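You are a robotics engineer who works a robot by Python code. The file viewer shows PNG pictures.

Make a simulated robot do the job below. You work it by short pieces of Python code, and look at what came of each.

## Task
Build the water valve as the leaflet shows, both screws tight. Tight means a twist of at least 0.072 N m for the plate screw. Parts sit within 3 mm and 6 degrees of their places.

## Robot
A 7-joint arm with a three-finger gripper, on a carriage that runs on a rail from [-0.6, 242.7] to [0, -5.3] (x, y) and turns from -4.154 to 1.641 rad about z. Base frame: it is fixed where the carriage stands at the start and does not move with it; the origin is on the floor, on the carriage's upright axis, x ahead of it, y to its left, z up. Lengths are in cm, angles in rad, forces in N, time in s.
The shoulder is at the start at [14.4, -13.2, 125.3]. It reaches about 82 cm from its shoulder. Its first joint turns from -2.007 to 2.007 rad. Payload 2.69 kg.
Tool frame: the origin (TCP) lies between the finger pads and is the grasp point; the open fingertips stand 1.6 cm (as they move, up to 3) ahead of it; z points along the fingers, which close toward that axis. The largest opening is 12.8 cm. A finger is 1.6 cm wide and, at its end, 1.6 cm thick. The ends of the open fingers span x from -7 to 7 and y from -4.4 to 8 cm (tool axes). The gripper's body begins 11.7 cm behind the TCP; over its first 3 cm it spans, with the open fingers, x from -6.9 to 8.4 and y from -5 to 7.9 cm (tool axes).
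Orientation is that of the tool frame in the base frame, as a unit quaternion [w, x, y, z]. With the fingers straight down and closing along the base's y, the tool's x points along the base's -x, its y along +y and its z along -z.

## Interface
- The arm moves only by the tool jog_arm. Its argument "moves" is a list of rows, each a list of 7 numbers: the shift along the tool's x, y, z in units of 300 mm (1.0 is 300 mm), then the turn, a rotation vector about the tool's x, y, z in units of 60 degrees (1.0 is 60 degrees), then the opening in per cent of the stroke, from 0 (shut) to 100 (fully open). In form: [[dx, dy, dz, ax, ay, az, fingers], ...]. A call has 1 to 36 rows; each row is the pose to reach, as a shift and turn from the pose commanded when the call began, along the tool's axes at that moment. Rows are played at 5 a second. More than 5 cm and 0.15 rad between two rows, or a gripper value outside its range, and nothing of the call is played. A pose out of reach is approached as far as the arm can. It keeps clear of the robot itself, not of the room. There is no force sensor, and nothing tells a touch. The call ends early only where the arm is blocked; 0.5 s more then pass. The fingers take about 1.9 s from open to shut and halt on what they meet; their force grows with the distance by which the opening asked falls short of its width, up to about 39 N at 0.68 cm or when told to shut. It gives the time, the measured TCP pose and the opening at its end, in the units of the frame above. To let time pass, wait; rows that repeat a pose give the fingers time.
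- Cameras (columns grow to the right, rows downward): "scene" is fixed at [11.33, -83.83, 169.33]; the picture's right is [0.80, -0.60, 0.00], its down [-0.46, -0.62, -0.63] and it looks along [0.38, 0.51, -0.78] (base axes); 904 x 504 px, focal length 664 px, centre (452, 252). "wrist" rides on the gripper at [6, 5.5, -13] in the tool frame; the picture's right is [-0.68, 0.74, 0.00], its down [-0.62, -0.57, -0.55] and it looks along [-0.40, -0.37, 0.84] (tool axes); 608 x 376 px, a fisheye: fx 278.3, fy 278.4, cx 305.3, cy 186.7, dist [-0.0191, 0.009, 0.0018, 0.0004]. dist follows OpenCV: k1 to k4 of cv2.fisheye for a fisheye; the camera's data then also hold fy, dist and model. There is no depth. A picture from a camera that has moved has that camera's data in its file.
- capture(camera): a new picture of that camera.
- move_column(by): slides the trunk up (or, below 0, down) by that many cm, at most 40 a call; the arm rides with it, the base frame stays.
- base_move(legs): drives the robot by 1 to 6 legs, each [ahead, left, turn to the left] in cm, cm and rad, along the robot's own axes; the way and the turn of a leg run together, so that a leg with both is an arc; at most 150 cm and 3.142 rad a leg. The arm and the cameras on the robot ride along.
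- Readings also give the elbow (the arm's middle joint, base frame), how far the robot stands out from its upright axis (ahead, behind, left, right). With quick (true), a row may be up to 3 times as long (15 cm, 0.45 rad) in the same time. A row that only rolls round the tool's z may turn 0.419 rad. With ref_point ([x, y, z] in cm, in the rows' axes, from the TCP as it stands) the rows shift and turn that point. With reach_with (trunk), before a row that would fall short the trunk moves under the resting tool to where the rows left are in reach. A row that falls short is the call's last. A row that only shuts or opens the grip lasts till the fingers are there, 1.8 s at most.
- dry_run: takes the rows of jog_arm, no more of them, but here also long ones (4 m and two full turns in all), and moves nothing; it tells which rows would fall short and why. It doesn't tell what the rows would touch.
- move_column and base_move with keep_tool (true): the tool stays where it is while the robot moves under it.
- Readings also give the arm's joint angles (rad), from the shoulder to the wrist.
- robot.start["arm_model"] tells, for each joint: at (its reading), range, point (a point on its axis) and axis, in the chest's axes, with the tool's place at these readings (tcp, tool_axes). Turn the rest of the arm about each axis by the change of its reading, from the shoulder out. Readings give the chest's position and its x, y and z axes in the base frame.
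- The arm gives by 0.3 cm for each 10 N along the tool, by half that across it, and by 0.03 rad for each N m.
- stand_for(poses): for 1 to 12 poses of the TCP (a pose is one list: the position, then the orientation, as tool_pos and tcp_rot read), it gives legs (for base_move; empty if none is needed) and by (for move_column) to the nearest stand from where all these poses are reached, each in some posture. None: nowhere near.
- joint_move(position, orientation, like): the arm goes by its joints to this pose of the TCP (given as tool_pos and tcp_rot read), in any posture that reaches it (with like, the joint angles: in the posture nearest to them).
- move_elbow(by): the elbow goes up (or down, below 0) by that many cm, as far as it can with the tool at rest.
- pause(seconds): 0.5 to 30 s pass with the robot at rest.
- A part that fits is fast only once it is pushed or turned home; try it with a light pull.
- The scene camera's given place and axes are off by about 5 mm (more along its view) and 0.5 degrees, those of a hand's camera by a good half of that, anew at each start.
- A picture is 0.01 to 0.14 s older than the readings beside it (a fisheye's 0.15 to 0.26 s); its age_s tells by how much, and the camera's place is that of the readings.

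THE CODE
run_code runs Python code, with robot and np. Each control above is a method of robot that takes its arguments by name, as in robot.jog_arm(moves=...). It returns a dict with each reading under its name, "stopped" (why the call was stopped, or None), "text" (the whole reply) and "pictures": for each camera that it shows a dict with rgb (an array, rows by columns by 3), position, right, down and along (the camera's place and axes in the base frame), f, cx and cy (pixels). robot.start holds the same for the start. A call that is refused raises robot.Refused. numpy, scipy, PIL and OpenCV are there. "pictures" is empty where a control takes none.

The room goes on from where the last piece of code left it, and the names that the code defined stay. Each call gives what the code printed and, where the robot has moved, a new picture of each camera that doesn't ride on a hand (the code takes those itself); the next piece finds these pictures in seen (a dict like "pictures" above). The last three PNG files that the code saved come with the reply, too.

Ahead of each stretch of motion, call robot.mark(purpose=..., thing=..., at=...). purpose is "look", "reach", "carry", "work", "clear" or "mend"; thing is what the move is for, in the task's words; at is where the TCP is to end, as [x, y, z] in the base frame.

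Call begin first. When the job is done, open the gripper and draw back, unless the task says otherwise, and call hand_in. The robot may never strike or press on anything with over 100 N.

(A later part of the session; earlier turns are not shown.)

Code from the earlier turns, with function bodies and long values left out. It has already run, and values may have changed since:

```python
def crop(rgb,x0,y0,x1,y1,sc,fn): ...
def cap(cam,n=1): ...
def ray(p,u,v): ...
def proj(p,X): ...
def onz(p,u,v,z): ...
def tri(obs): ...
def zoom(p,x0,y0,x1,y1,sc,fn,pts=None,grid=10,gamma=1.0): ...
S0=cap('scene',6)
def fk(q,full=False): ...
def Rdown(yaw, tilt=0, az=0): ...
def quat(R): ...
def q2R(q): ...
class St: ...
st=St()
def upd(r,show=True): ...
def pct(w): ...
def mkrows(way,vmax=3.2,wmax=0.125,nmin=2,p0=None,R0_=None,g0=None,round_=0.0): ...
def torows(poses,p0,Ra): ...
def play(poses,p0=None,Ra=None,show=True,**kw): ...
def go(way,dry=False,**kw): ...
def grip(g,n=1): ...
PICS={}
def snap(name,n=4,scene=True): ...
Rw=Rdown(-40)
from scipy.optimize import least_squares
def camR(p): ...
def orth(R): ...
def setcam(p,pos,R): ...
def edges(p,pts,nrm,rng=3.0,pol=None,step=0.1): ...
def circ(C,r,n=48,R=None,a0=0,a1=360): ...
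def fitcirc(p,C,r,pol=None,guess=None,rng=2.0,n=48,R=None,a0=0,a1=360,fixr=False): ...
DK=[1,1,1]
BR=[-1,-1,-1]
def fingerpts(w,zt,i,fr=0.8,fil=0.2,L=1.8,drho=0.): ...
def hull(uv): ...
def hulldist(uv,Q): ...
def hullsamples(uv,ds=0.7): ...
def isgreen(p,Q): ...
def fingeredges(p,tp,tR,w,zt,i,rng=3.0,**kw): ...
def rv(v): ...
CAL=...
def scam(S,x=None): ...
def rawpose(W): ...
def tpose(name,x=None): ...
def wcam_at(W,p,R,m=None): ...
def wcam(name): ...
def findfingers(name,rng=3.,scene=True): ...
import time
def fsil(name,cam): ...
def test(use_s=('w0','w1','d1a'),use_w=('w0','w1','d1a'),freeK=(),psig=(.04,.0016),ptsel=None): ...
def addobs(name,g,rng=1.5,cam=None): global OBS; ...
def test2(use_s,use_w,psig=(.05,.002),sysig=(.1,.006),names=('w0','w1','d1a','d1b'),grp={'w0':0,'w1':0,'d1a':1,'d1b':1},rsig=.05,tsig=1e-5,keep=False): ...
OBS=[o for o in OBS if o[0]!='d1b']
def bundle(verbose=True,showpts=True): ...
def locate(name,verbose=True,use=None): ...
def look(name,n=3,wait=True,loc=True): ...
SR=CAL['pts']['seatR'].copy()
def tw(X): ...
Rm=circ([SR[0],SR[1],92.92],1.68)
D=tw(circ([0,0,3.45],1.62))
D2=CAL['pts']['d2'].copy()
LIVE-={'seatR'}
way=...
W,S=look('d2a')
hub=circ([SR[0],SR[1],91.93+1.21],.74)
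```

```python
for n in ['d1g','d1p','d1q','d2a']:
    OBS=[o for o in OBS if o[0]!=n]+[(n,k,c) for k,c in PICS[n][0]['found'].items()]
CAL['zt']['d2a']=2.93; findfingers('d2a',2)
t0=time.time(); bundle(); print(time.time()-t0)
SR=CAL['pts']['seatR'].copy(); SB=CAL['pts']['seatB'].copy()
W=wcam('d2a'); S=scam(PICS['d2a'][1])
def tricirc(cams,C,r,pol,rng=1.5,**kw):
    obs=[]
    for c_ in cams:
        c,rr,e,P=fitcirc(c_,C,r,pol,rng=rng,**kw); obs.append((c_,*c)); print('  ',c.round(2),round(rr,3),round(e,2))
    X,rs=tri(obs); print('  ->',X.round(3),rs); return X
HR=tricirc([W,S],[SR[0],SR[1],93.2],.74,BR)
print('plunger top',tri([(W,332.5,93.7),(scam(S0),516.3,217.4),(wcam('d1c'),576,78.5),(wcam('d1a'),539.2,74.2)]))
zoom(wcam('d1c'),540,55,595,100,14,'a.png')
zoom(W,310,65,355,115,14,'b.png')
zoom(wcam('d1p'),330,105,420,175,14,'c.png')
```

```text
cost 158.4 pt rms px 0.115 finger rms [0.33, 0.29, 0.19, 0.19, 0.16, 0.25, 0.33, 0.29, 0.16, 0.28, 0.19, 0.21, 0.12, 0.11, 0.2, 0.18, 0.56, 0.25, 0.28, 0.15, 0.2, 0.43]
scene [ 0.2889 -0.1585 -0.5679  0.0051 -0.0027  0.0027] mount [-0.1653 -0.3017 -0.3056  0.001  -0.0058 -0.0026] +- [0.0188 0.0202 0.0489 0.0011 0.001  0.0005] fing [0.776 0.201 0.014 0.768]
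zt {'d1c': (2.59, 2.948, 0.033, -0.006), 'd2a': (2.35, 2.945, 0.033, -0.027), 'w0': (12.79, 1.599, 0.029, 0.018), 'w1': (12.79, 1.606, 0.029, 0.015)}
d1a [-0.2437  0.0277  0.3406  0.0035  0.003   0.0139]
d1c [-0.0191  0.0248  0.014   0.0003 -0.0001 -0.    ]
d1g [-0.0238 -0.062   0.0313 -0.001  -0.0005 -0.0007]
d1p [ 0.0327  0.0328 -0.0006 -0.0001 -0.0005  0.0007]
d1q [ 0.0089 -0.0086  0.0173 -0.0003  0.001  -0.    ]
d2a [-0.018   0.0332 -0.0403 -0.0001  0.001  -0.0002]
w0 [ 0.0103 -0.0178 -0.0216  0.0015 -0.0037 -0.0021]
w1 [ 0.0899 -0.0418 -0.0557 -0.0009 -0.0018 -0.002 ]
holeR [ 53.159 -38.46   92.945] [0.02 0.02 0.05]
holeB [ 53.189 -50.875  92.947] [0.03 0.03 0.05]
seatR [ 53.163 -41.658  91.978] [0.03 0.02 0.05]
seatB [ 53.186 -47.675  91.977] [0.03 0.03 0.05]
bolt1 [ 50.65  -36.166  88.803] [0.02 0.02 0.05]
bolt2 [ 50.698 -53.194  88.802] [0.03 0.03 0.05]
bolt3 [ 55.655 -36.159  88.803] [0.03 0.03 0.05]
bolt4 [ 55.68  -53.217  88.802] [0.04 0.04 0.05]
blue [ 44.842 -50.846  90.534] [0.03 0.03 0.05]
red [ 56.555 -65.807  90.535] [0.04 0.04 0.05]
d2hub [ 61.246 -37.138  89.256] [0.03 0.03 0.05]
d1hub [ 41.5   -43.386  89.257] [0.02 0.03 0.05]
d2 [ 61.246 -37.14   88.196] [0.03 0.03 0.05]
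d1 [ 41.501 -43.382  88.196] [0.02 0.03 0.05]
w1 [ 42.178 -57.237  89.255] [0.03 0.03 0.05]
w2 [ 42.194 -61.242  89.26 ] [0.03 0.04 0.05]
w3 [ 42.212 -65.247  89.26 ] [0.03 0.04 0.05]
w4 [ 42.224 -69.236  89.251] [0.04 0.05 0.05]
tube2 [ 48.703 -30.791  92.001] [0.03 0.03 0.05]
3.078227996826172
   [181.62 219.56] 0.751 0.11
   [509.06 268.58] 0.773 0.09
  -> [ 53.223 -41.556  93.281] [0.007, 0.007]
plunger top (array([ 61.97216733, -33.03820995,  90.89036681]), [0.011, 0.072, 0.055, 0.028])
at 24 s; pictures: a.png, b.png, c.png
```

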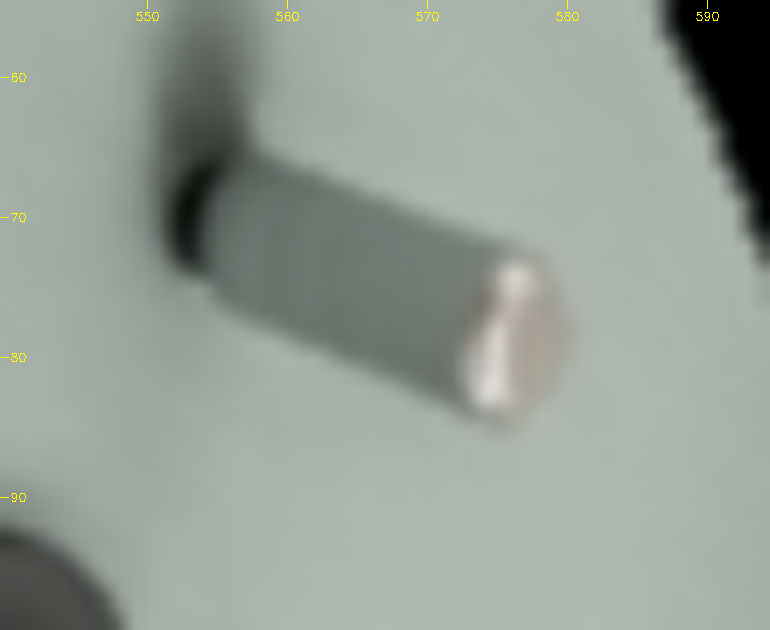

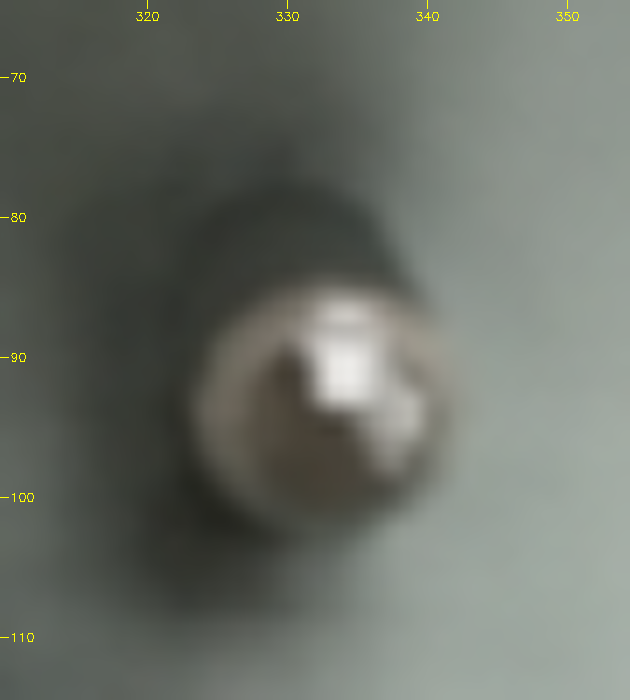

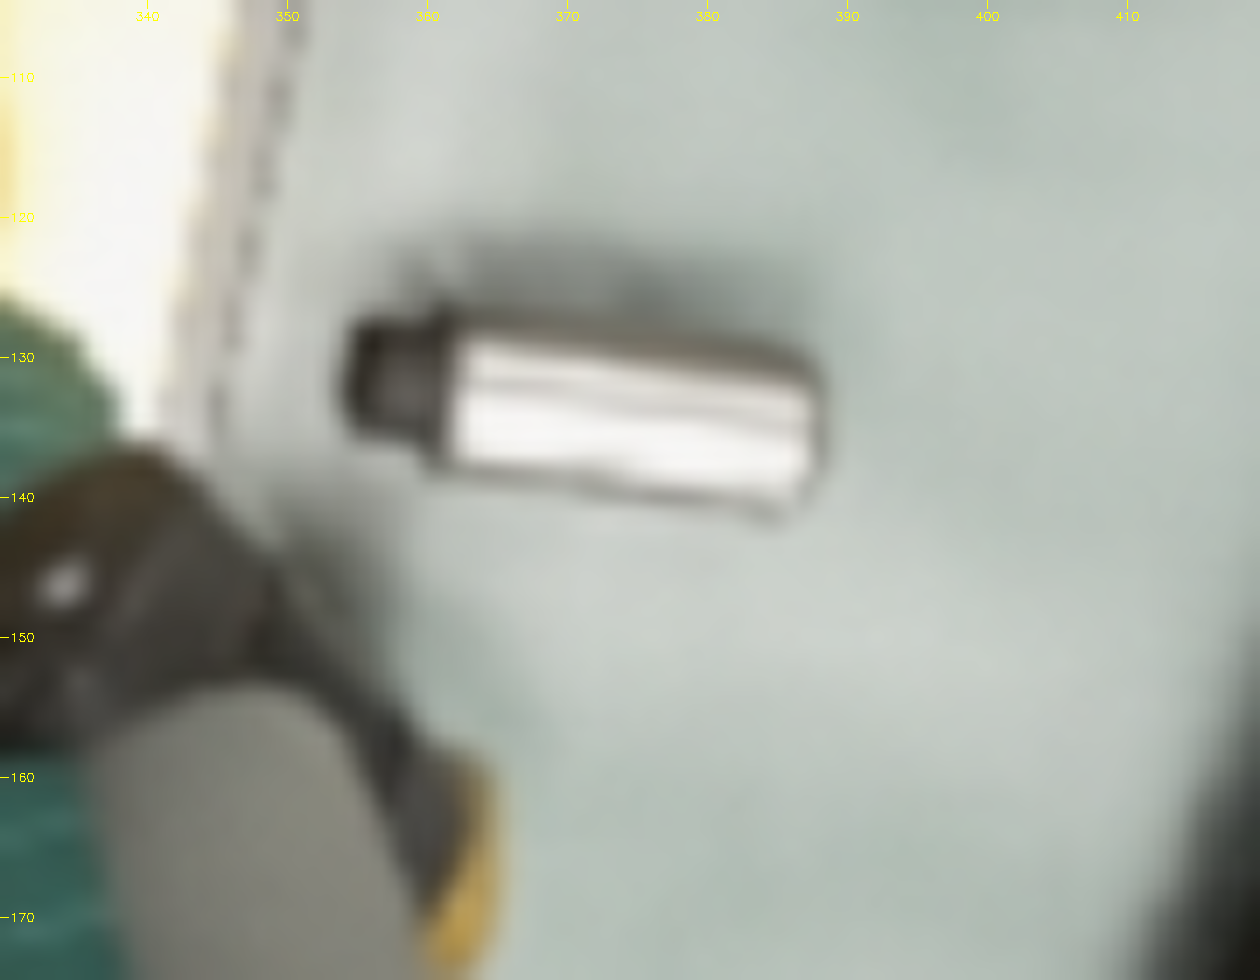

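```python
def arcpts(cam,C,r,a0,a1,pol,n=20,rng=1.5,R=None):
    c=proj(cam,C); P=proj(cam,circ(C,r,n,R,a0,a1)); T=proj(cam,circ(C,r,n,R,a0+1,a1+1))-P
    N=np.stack([T[:,1],-T[:,0]],1); N/=np.linalg.norm(N,axis=1)[:,None]; N*=np.sign(np.sum(N*(P-c),1))[:,None]
    off,stn=edges(cam,P,N,rng,pol); E=(P+off[:,None]*N)[stn>0.4*np.median(stn)]; return E
def onplane(cam,E,z): return np.array([onz(cam,u,v,z) for u,v in E])
def fitc2(P,r=None):
    o=least_squares(lambda x:np.hypot(P[:,0]-x[0],P[:,1]-x[1])-(x[2] if r is None else r),[*P.mean(0)[:2],1.0],loss='soft_l1',f_scale=.02); return o.x.round(3),np.abs(o.fun).mean().round(3)
W=wcam('d2a'); S=scam(PICS['d2a'][1])
E1=arcpts(W,[SR[0],SR[1],92.945],1.68,-200,-20,[1,1,0],n=30); E2=arcpts(S,[SR[0],SR[1],92.945],1.68,140,320,[1,1,0],n=30);E3=arcpts(W,[SR[0],SR[1],92.945],1.68,-10,110,[1,1,0],n=30)
print('rim',fitc2(np.vstack([onplane(W,E1,92.945),onplane(W,E3,92.945),onplane(S,E2,92.945)])))
F1=arcpts(W,[SR[0],SR[1],92.3],1.62,-190,-150,[1,0.5,0],n=12,rng=2);F1b=arcpts(W,[SR[0],SR[1],92.3],1.62,-90,-60,[1,0.5,0],n=12,rng=2); F2=arcpts(S,[SR[0],SR[1],92.3],1.62,-10,110,[1,.5,-1],n=20,rng=1.5)
for z in [92.15,92.25,92.35,92.45]: print(z,fitc2(np.vstack([onplane(W,F1,z),onplane(W,F1b,z),onplane(S,F2,z)])))
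# free diaphragm for comparison
for nm,cam,C in [('d1c',wcam('d1c'),CAL['pts']['d1']),('d2a',W,CAL['pts']['d2'])]:
    az=np.degrees(np.arctan2(*(C-cam['position'])[1::-1])); A=arcpts(cam,C+[0,0,.1],1.6,az-25,az+25,DK); B=arcpts(cam,C-[0,0,.2],1.6,az+150,az+210,DK)
    for z in [87.9,88.0,88.2,88.3,88.4]: print(nm,z,np.linalg.norm(onplane(cam,A,z)[:,:2]-C[:2],axis=1).mean().round(3),np.linalg.norm(onplane(cam,B,z)[:,:2]-C[:2],axis=1).mean().round(3))
for nm in ['d1a','d1p']:
    print(nm,fitcirc(wcam(nm),CAL['pts']['d1' if nm=='d1a' else 'd2'],1.6,DK)[1])
zoom(W,150,185,220,245,16,'a.png',pts=np.vstack([E1,E3,F1,F1b]))
zoom(S,490,255,528,288,24,'b.png',pts=np.vstack([E2,F2]))
```

```text
rim (array([ 53.172, -41.66 ,   1.647]), np.float64(0.015))
Traceback (most recent call last):
  File "code24", line 12, in <module>
    for z in [92.15,92.25,92.35,92.45]: print(z,fitc2(np.vstack([onplane(W,F1,z),onplane(W,F1b,z),onplane(S,F2,z)])))
                                                      ~~~~~~~~~^^^^^^^^^^^^^^^^^^^^^^^^^^^^^^^^^^^^^^^^^^^^^^^^^^^^
ValueError: all the input array dimensions except for the concatenation axis must match exactly, but along dimension 1, the array at index 0 has size 3 and the array at index 2 has size 0
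at 24 s; pictures: none, as the robot has not moved
```

```python
def onplane(cam,E,z): return np.array([onz(cam,u,v,z) for u,v in E]).reshape(-1,3)
F2=arcpts(S,[SR[0],SR[1],92.3],1.6,-10,110,[1,0,-2],n=20,rng=2.5); print(len(F1),len(F1b),len(F2))
for z in [92.15,92.25,92.35,92.45]: print(z,fitc2(np.vstack([onplane(W,F1,z),onplane(W,F1b,z),onplane(S,F2,z)])))
for nm,cam,C in [('d1c',wcam('d1c'),CAL['pts']['d1']),('d2a',W,CAL['pts']['d2'])]:
    az=np.degrees(np.arctan2(*(C-cam['position'])[1::-1])); A=arcpts(cam,C+[0,0,.1],1.6,az-25,az+25,DK); B=arcpts(cam,C-[0,0,.2],1.6,az+150,az+210,DK)
    for z in [87.9,88.0,88.2,88.3,88.4]: print(nm,z,np.linalg.norm(onplane(cam,A,z)[:,:2]-C[:2],axis=1).mean().round(3),np.linalg.norm(onplane(cam,B,z)[:,:2]-C[:2],axis=1).mean().round(3))
for nm in ['d1a','d1p']:
    print(nm,fitcirc(wcam(nm),CAL['pts']['d1' if nm=='d1a' else 'd2'],1.6,DK)[1])
zoom(W,150,185,220,245,16,'a.png',pts=np.vstack([E1,E3,F1,F1b]))
zoom(S,490,255,528,288,24,'b.png',pts=np.vstack([E2,F2]))
```

```text
3 4 20
92.15 (array([ 53.125, -41.72 ,   1.757]), np.float64(0.082))
92.25 (array([ 53.135, -41.7  ,   1.683]), np.float64(0.078))
92.35 (array([ 53.144, -41.684,   1.608]), np.float64(0.078))
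92.45 (array([ 53.145, -41.666,   1.531]), np.float64(0.079))
d1c 87.9 1.799 1.555
d1c 88.0 1.75 1.585
d1c 88.2 1.652 1.647
d1c 88.3 1.603 1.677
d1c 88.4 1.554 1.708
d2a 87.9 1.795 1.543
d2a 88.0 1.744 1.576
d2a 88.2 1.642 1.64
d2a 88.3 1.591 1.672
d2a 88.4 1.54 1.705
d1a 1.629680229649835
d1p 1.6414605259821287
at 24 s; pictures: a.png, b.png
```

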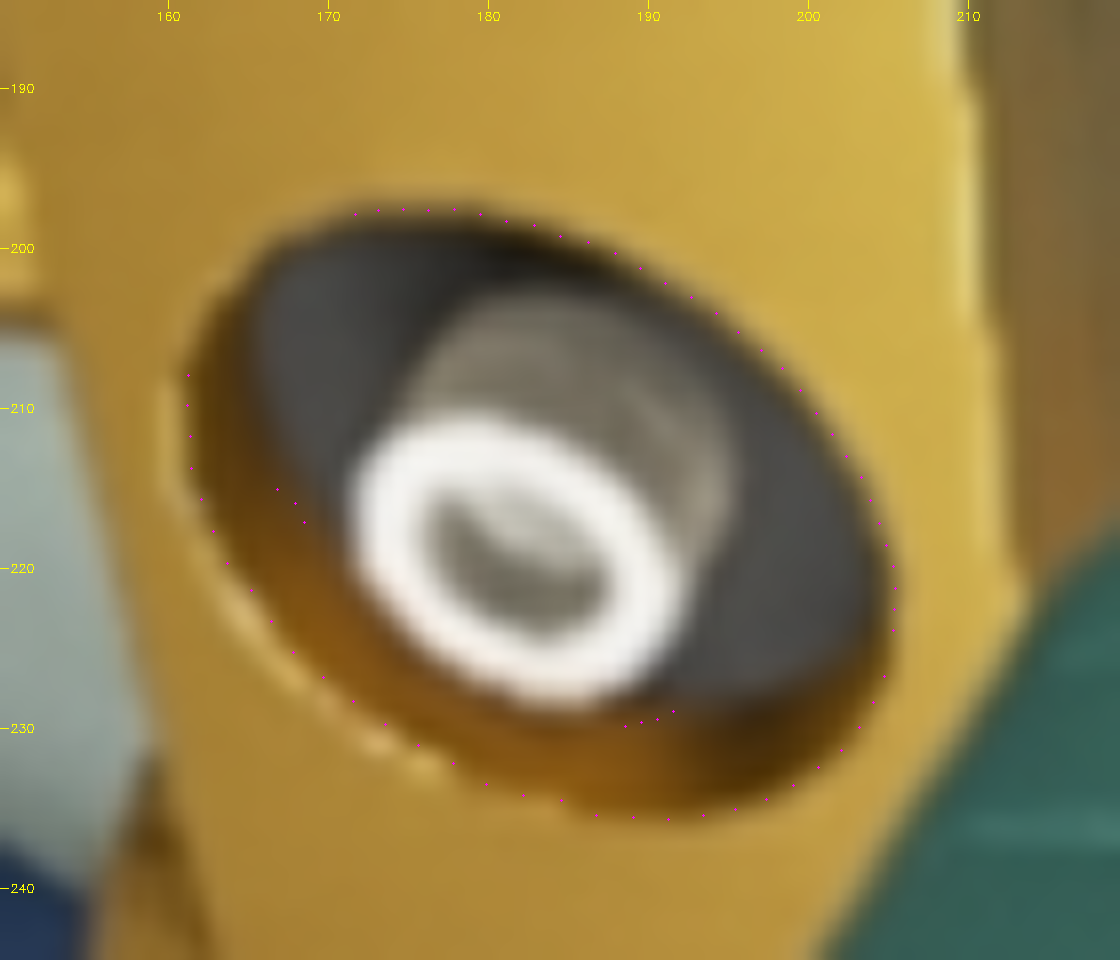

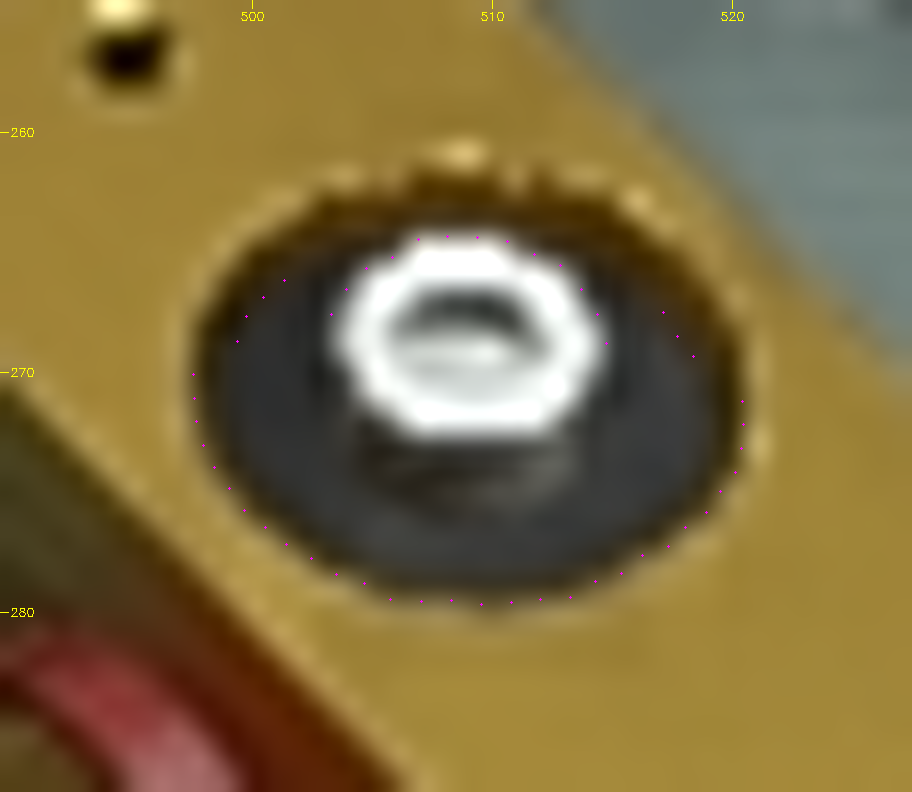

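```python
def Rtilt(ax,ay): return rv([-ay,ax,0])   # z axis leans toward (+ax,+ay)
def curvedist(cam,P3,E):
    uv=proj(cam,P3); A=uv; B=np.roll(uv,-1,0); T=B-A; L2=(T**2).sum(1)
    t=np.clip(((E[:,None]-A)*T).sum(-1)/L2,0,1); D=E[:,None]-(A+t[...,None]*T); d=np.linalg.norm(D,axis=-1); i=d.argmin(1); k=np.arange(len(E))
    return d[k,i]*np.sign(T[i,0]*D[k,i,1]-T[i,1]*D[k,i,0])
def fitdia(cams,C0,arcs=None,show=False):
    x=np.r_[C0,0,0,0.74,0.76]  # bottom centre, lean
    for it in range(4):
        R=Rtilt(*x[3:5]); data=[]
        for j,cam in enumerate(cams):
            az=np.degrees(np.arctan2(*(x[:3]-cam['position'])[1::-1]))
            data.append((j,1.22,None,arcpts(cam,x[:3]+R@[0,0,1.22],.74,0,350,BR,n=36,R=R,rng=1.5)))
            data.append((j,0.28,None,arcpts(cam,x[:3]+R@[0,0,.28],.72,az+130,az+230,BR,n=14,R=R,rng=1.5))) if 'dist' in cam else None
            for a0,a1 in [(35,70),(-70,-35)]:
                data.append((j,0.28,1.6,arcpts(cam,x[:3]+R@[0,0,.28],1.6,az+a0,az+a1,[0,0,-1],n=10,R=R,rng=1.5)))
        def res(y):
            R=Rtilt(*y[3:5]); return np.concatenate([curvedist(cams[j],circ(y[:3]+R@[0,0,h],r or y[5+('dist' not in cams[j])],72,R),E) for j,h,r,E in data if len(E)])
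        o=least_squares(res,x,loss='soft_l1',f_scale=.2); x=o.x
    print('dia',x.round(3),'tilt deg',np.degrees(np.hypot(*x[3:5])).round(1),'res',np.abs(o.fun).mean().round(2)); return x,data
x,data=fitdia([W,S],[SR[0],SR[1],92.0])
zoom(W,150,185,220,245,16,'a.png',pts=np.vstack([E for j,h,r,E in data if j==0]))
zoom(S,490,255,528,288,24,'b.png',pts=np.vstack([E for j,h,r,E in data if j==1]))
```

```text
dia [ 53.198 -41.586  92.051   0.011   0.019   0.734   0.777] tilt deg 1.3 res 0.25
at 24 s; pictures: a.png, b.png
```

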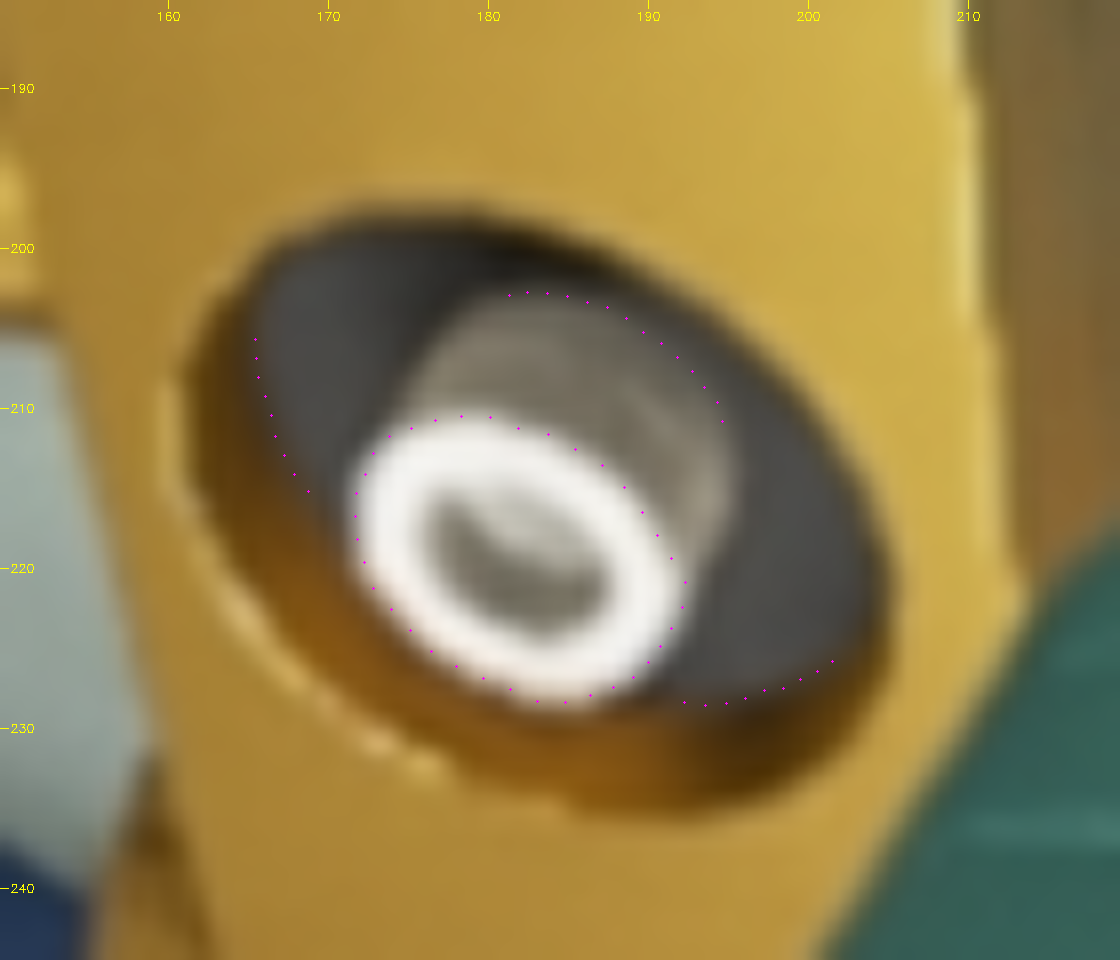

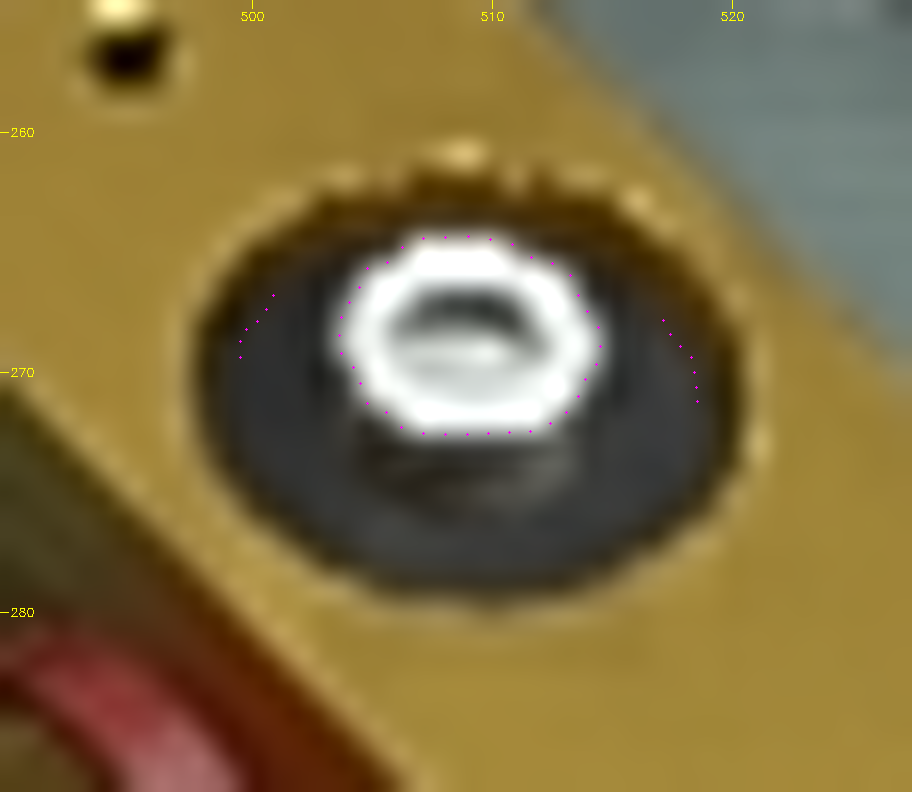

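```python
D2=CAL['pts']['d2'].copy(); st.p,st.R=tpose('d2a')
go([([D2[0],D2[1],91.65],Rw,None)],vmax=1.5)
grip(pct(1.1)); print(st.w)
LIVE-={'d2','d2hub'}
robot.mark(purpose='carry',thing='second diaphragm',at=[SB[0],SB[1],95.8])
assert 1.25<st.w<1.55
zg=st.p[2]
go([([D2[0]-.2,D2[1]-.2,96.0],Rw,None),([59.5,-39.5,98.2],Rw,None),([54.2,-46.4,98.2],Rw,None),([SB[0],SB[1],97.1],Rw,None)],vmax=2.6)
W,S=look('d2p')
D=tw(circ([0,0,3.45],1.62)); Rm=circ([SB[0],SB[1],92.945],1.66)
print(tw([0,0,3.6]),SB)
zoom(W,245,50,365,200,8,'a.png',pts=np.vstack([proj(W,D),proj(W,Rm)]))
zoom(S,490,245,580,330,10,'b.png',pts=np.vstack([proj(S,D),proj(S,Rm)]))
```

```text
t 24.7 p [61.23, -37.16, 91.53] rot [0.0, 0.343, 0.939, 0.001] w 2.35 q [-0.232, -0.072, 1.08, 1.133, -0.29, 1.089, -0.04] chest [-0.02, -4.99, 120.3] stop None
t 25.8 p [61.22, -37.16, 91.56] rot [0.001, 0.343, 0.939, 0.001] w 1.39 q [-0.232, -0.072, 1.079, 1.134, -0.288, 1.086, -0.04] chest [-0.05, -4.98, 120.3] stop None
1.39
t 28.2 p [53.15, -47.75, 97.02] rot [-0.001, 0.343, 0.939, -0.002] w 1.39 q [-0.068, -0.014, 0.927, 1.216, -0.325, 1.171, -0.284] chest [-0.03, -5.0, 120.3] stop None
d2p est [ 53.248 -47.799  97.106] axis [-0.0008 -0.0056 -1.    ] corr [ 0.0127  0.0079 -0.0097 -0.     -0.001   0.0012] {'blue': 0.27, 'holeB': 0.07, 'w1': 0.28, 'w2': 0.09, 'w3': 0.05}
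[ 53.24515028 -47.81937799  93.50564756] [ 53.18636385 -47.67453069  91.97701301]
at 29 s; pictures: scene, a.png, b.png
```

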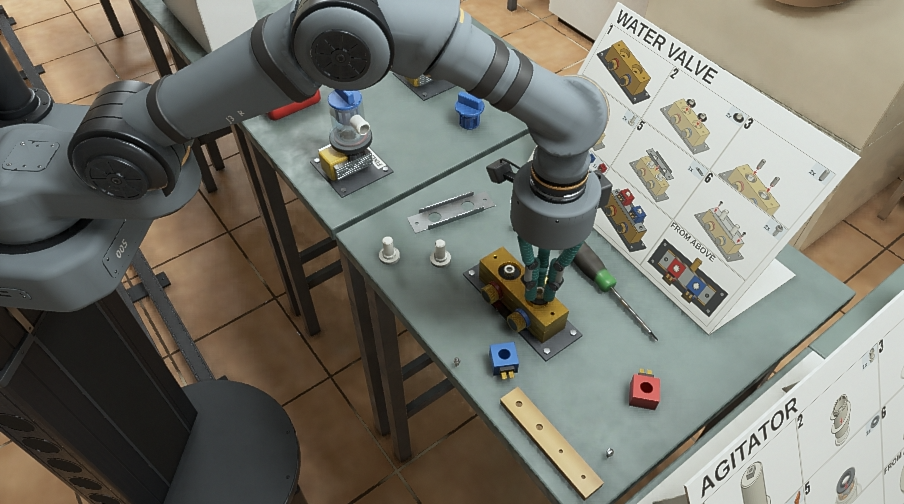

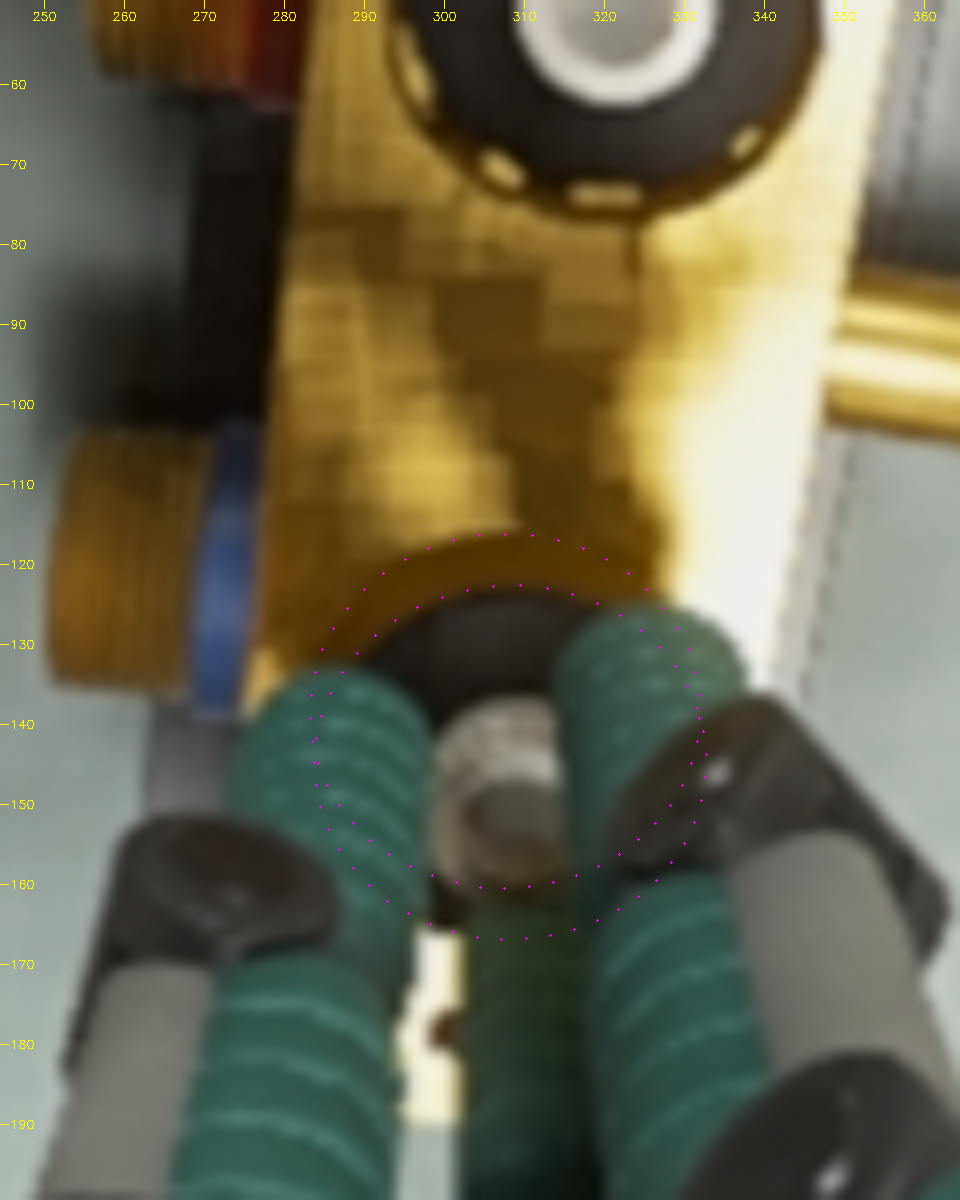

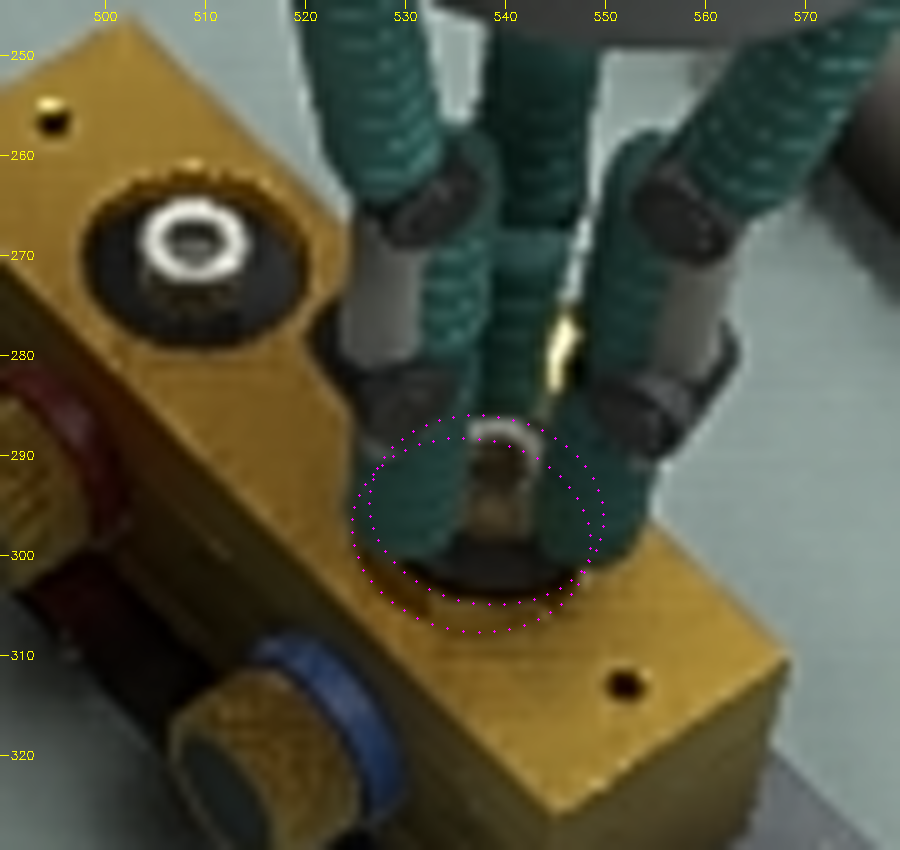

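```python
c,rr,e,P=fitcirc(W,HR,.74,BR); print('hub',onz(W,*c,93.27),rr,e)
c,rr,e,P=fitcirc(W,HR,.43,DK); print('socket',onz(W,*c,93.27),rr,e)
E=arcpts(W,[SR[0],SR[1],92.945],1.68,0,350,[1,1,0],n=40); print('rim',fitc2(onplane(W,E,92.945)))
zoom(W,285,15,360,90,14,'c.png',pts=E)
go([([SB[0],SB[1],96.8],Rw,None),([SB[0],SB[1],95.8],Rw,None)],vmax=0.5)
W,S=look('d2q')
D=tw(circ([0,0,3.45],1.62))
zoom(W,245,90,365,200,8,'a.png',pts=np.vstack([proj(W,D)]))
zoom(S,490,245,580,330,8,'b.png',pts=np.vstack([proj(S,D)]))
```

```text
hub [ 53.19929376 -41.57126471  93.27      ] 0.7363441611456607 0.07905973623309492
socket [ 53.19884847 -41.57888313  93.27      ] 0.45050865277481966 0.09620300058919358
rim (array([ 53.146, -41.682,   1.67 ]), np.float64(0.01))
t 29.8 p [53.22, -47.59, 95.73] rot [-0.002, 0.341, 0.94, 0.002] w 1.39 q [-0.068, -0.014, 0.951, 1.223, -0.305, 1.138, -0.279] chest [-0.09, -4.94, 120.3] stop None
d2q est [ 53.184 -47.59   95.811] axis [-0.0011  0.0023 -1.    ] corr [ 0.0138 -0.0048  0.0302 -0.0016  0.0006  0.0026] {'blue': 0.13, 'w1': 0.26, 'w2': 0.21, 'w3': 0.19}
at 30 s; pictures: scene, c.png, a.png, b.png
```

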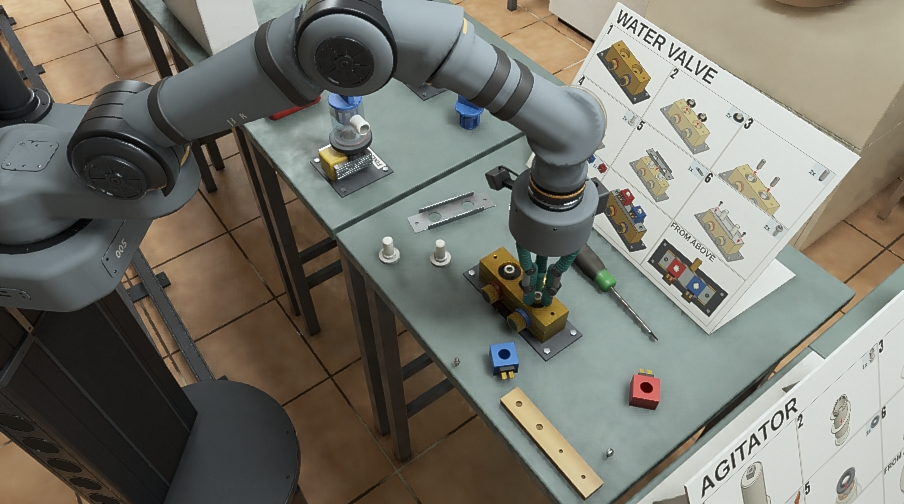

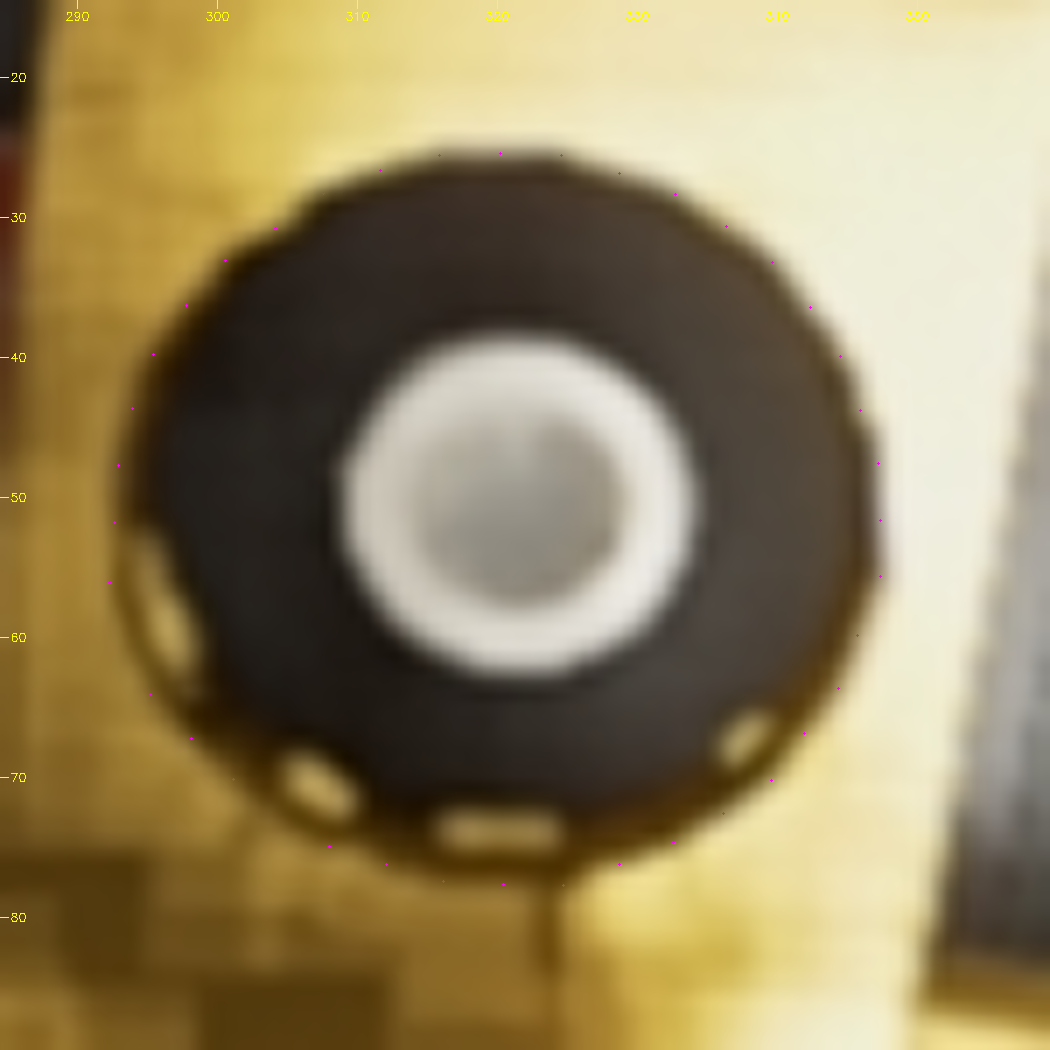

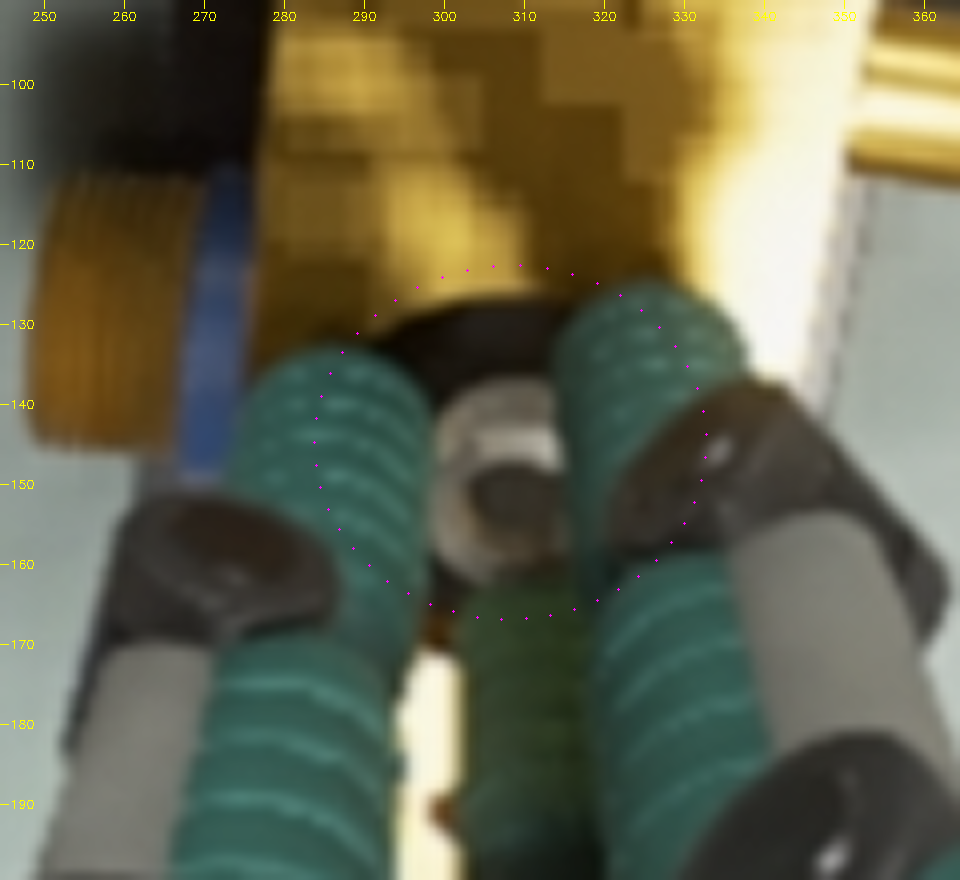

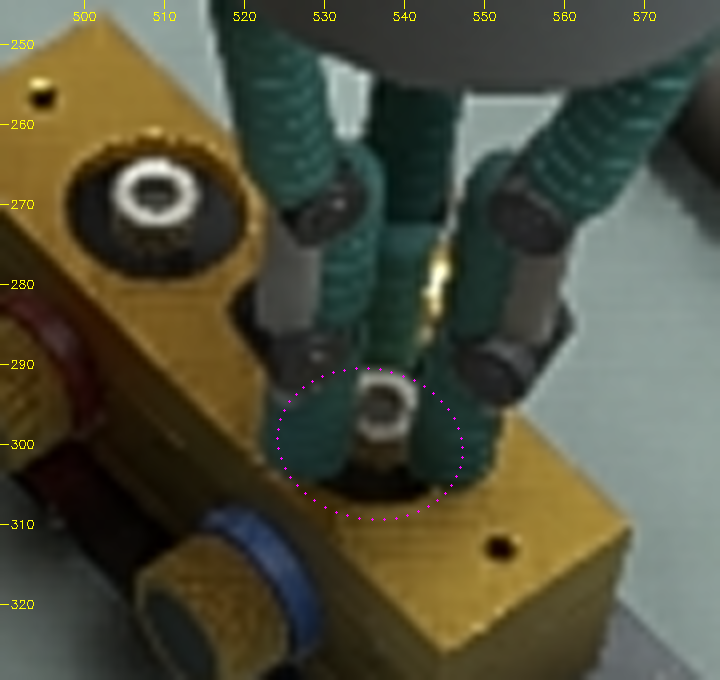

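```python
robot.mark(purpose='clear',thing='second diaphragm',at=[SB[0],SB[1],98.0])
grip(pct(2.0)); LIVE-={'seatB'}
P1=np.array([61.97,-33.04,90.89])
robot.mark(purpose='reach',thing='standing plunger',at=[P1[0],P1[1],92.6])
way=[([SB[0],SB[1],97.6],Rw,None),([54.5,-45.5,98.6],Rw,None),([60.7,-35.1,98.2],Rw,None),([P1[0],P1[1],96.3],Rw,None),([P1[0],P1[1],94.6],Rw,None)]
go(way,dry=True); go(way,vmax=2.8)
W,S=look('p1a')
zoom(W,120,60,420,300,4.5,'a.png',pts=proj(W,circ(P1,.5)))
zoom(S,490,195,580,320,9,'b.png',pts=proj(S,circ(P1,.5)))
```

```text
t 30.9 p [53.2, -47.66, 95.91] rot [-0.001, 0.343, 0.939, 0.0] w 2.0 q [-0.07, -0.014, 0.949, 1.223, -0.309, 1.14, -0.276] chest [-0.07, -4.97, 120.3] stop None
9 rows; every row is in reach
t 33.3 p [61.98, -32.9, 94.6] rot [-0.002, 0.343, 0.939, 0.002] w 2.0 q [-0.278, -0.103, 0.979, 1.216, -0.297, 1.114, 0.028] chest [-0.02, -5.0, 120.3] stop None
p1a est [ 61.995 -32.887  94.653] axis [-0.0006  0.0036 -1.    ] corr [-0.      0.0651  0.0532 -0.0005  0.0008  0.0011] {'blue': 0.09, 'bolt1': 0.19, 'bolt3': 0.24, 'holeR': 0.13, 'red': 0.06, 'tube2': 0.05, 'w1': 0.04, 'w2': 0.18}
at 34 s; pictures: scene, a.png, b.png
```

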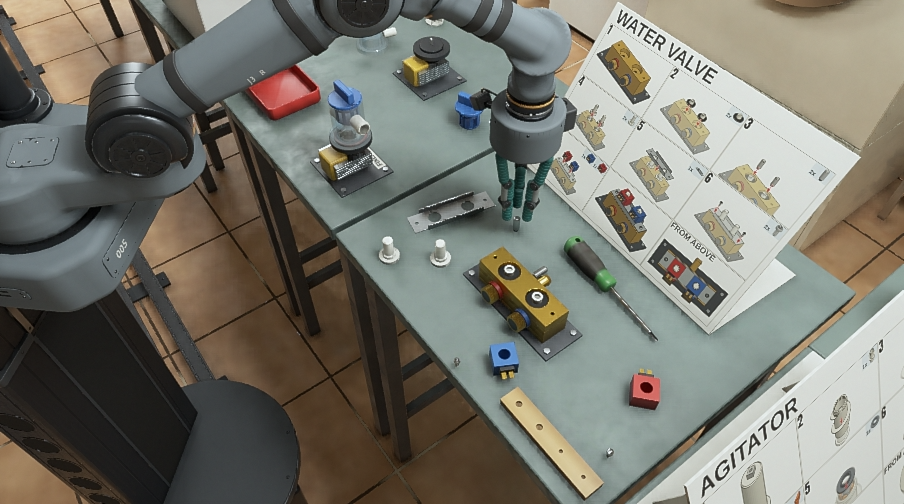

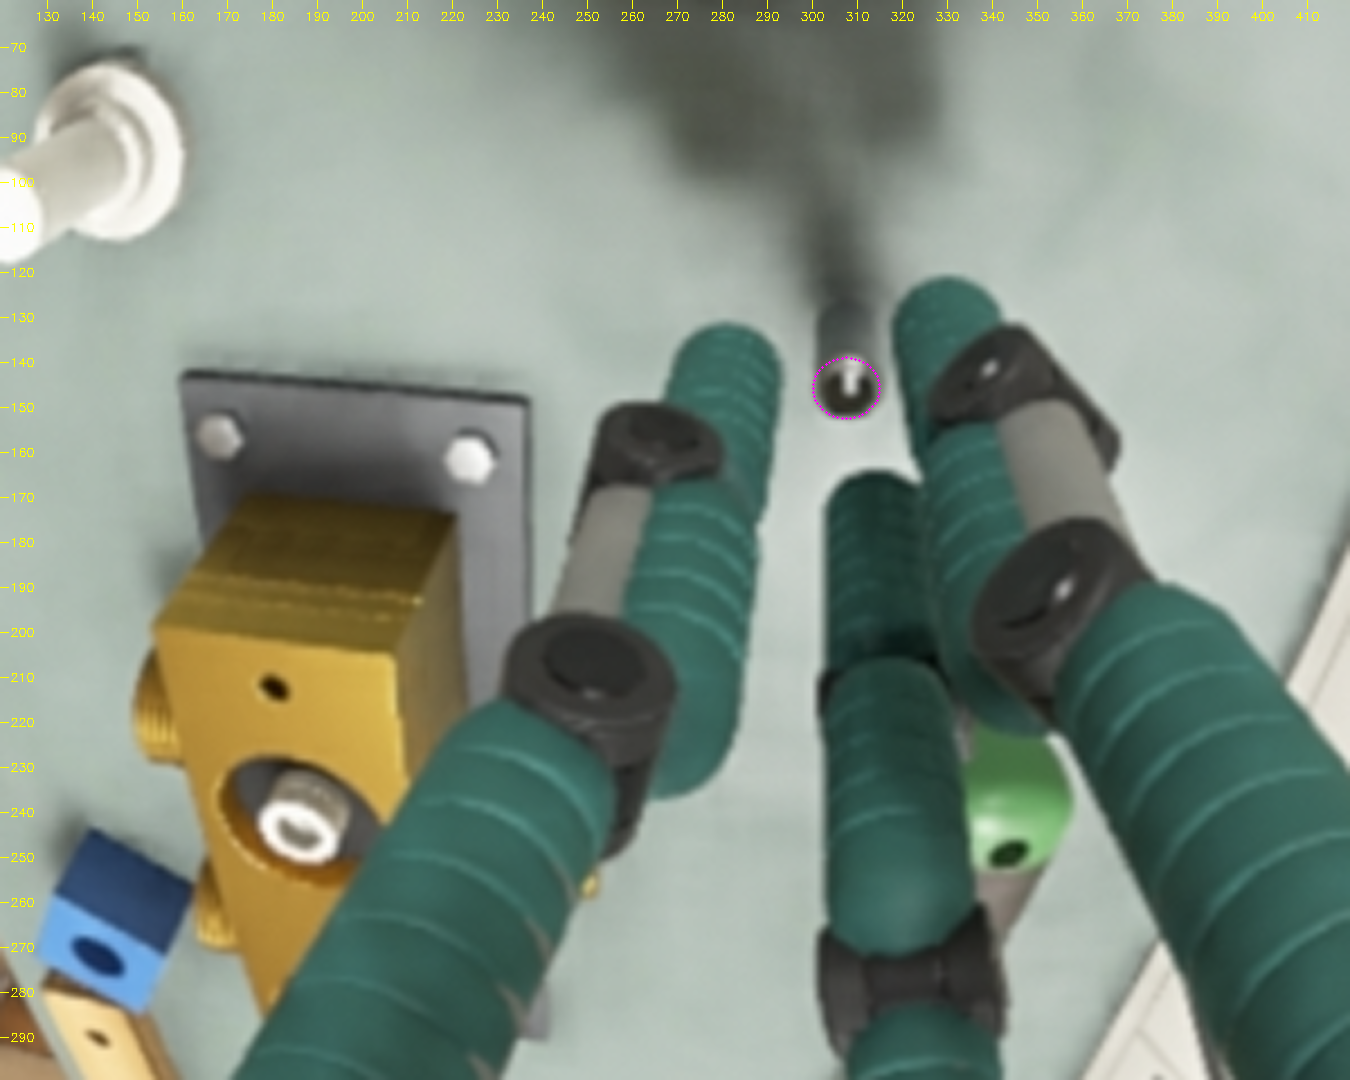

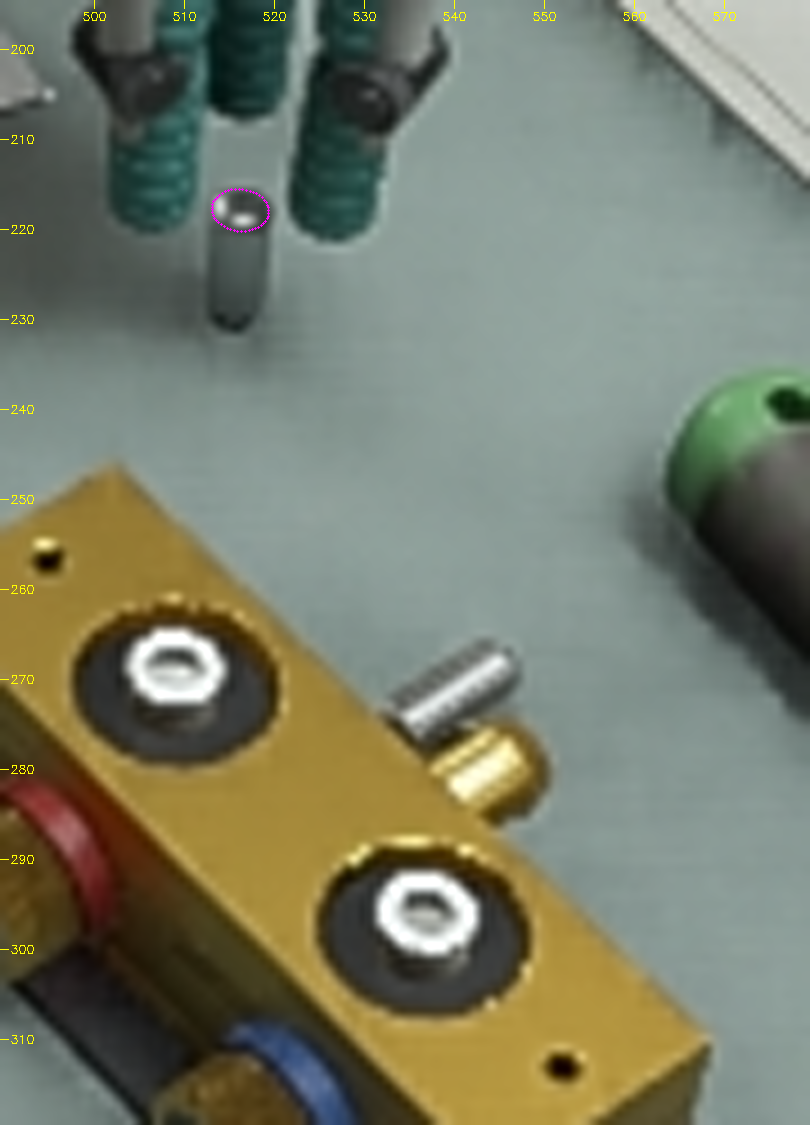

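```python
c,rr,e,P=fitcirc(S,[SB[0],SB[1],93.27],.76,BR); HB=onz(S,*c,93.27); print('hubB',HB,rr,e)
c,rr,e,P=fitcirc(S,[SR[0],SR[1],93.27],.76,BR); print('hubR',onz(S,*c,93.27),rr,e)
HR=tricirc([W,S],HR,.74,BR)
go([([P1[0],P1[1]-0.02,94.0],Rw,None),([P1[0],P1[1]-0.02,92.45],Rw,None)],vmax=1.2)
print(st.p)
r=robot.jog_arm(moves=[[0,0,0,0,0,0,pct(1.4)],[0,0,0,0,0,0,pct(0.6)]]); st.g=pct(0.6); upd(r)
W,S=look('p1g'); print(st.w)
zoom(W,260,100,360,200,8,'a.png')
zoom(S,495,195,540,240,16,'b.png')
```

```text
hubB [ 53.27289363 -47.60046508  93.27      ] 0.7817769884249446 0.09483017705658636
hubR [ 53.23314076 -41.5542036   93.27      ] 0.7722909720901319 0.08653971779974881
   [185.72 244.65] 0.765 0.09
   [509.05 268.6 ] 0.774 0.1
  -> [ 53.226 -41.549  93.267] [0.008, 0.008]
t 34.9 p [61.71, -33.26, 92.36] rot [-0.002, 0.343, 0.939, 0.002] w 2.0 q [-0.274, -0.101, 1.025, 1.225, -0.278, 1.049, 0.042] chest [-0.02, -4.99, 120.3] stop None
[ 61.71 -33.26  92.36]
t 36.1 p [61.69, -33.22, 92.38] rot [0.002, 0.343, 0.939, 0.001] w 1.04 q [-0.274, -0.103, 1.012, 1.25, -0.271, 1.023, 0.054] chest [-0.02, -4.99, 120.3] stop None
p1g est [ 61.844 -33.065  92.38 ] axis [ 0.0058 -0.0013 -1.    ] corr [ 0.0215  0.073  -0.0037 -0.0003 -0.0001  0.0019] {'blue': 0.15, 'bolt1': 0.12, 'bolt3': 0.15, 'holeR': 0.05, 'tube2': 0.03, 'w1': 0.08, 'w2': 0.13}
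1.04
at 37 s; pictures: scene, a.png, b.png
```

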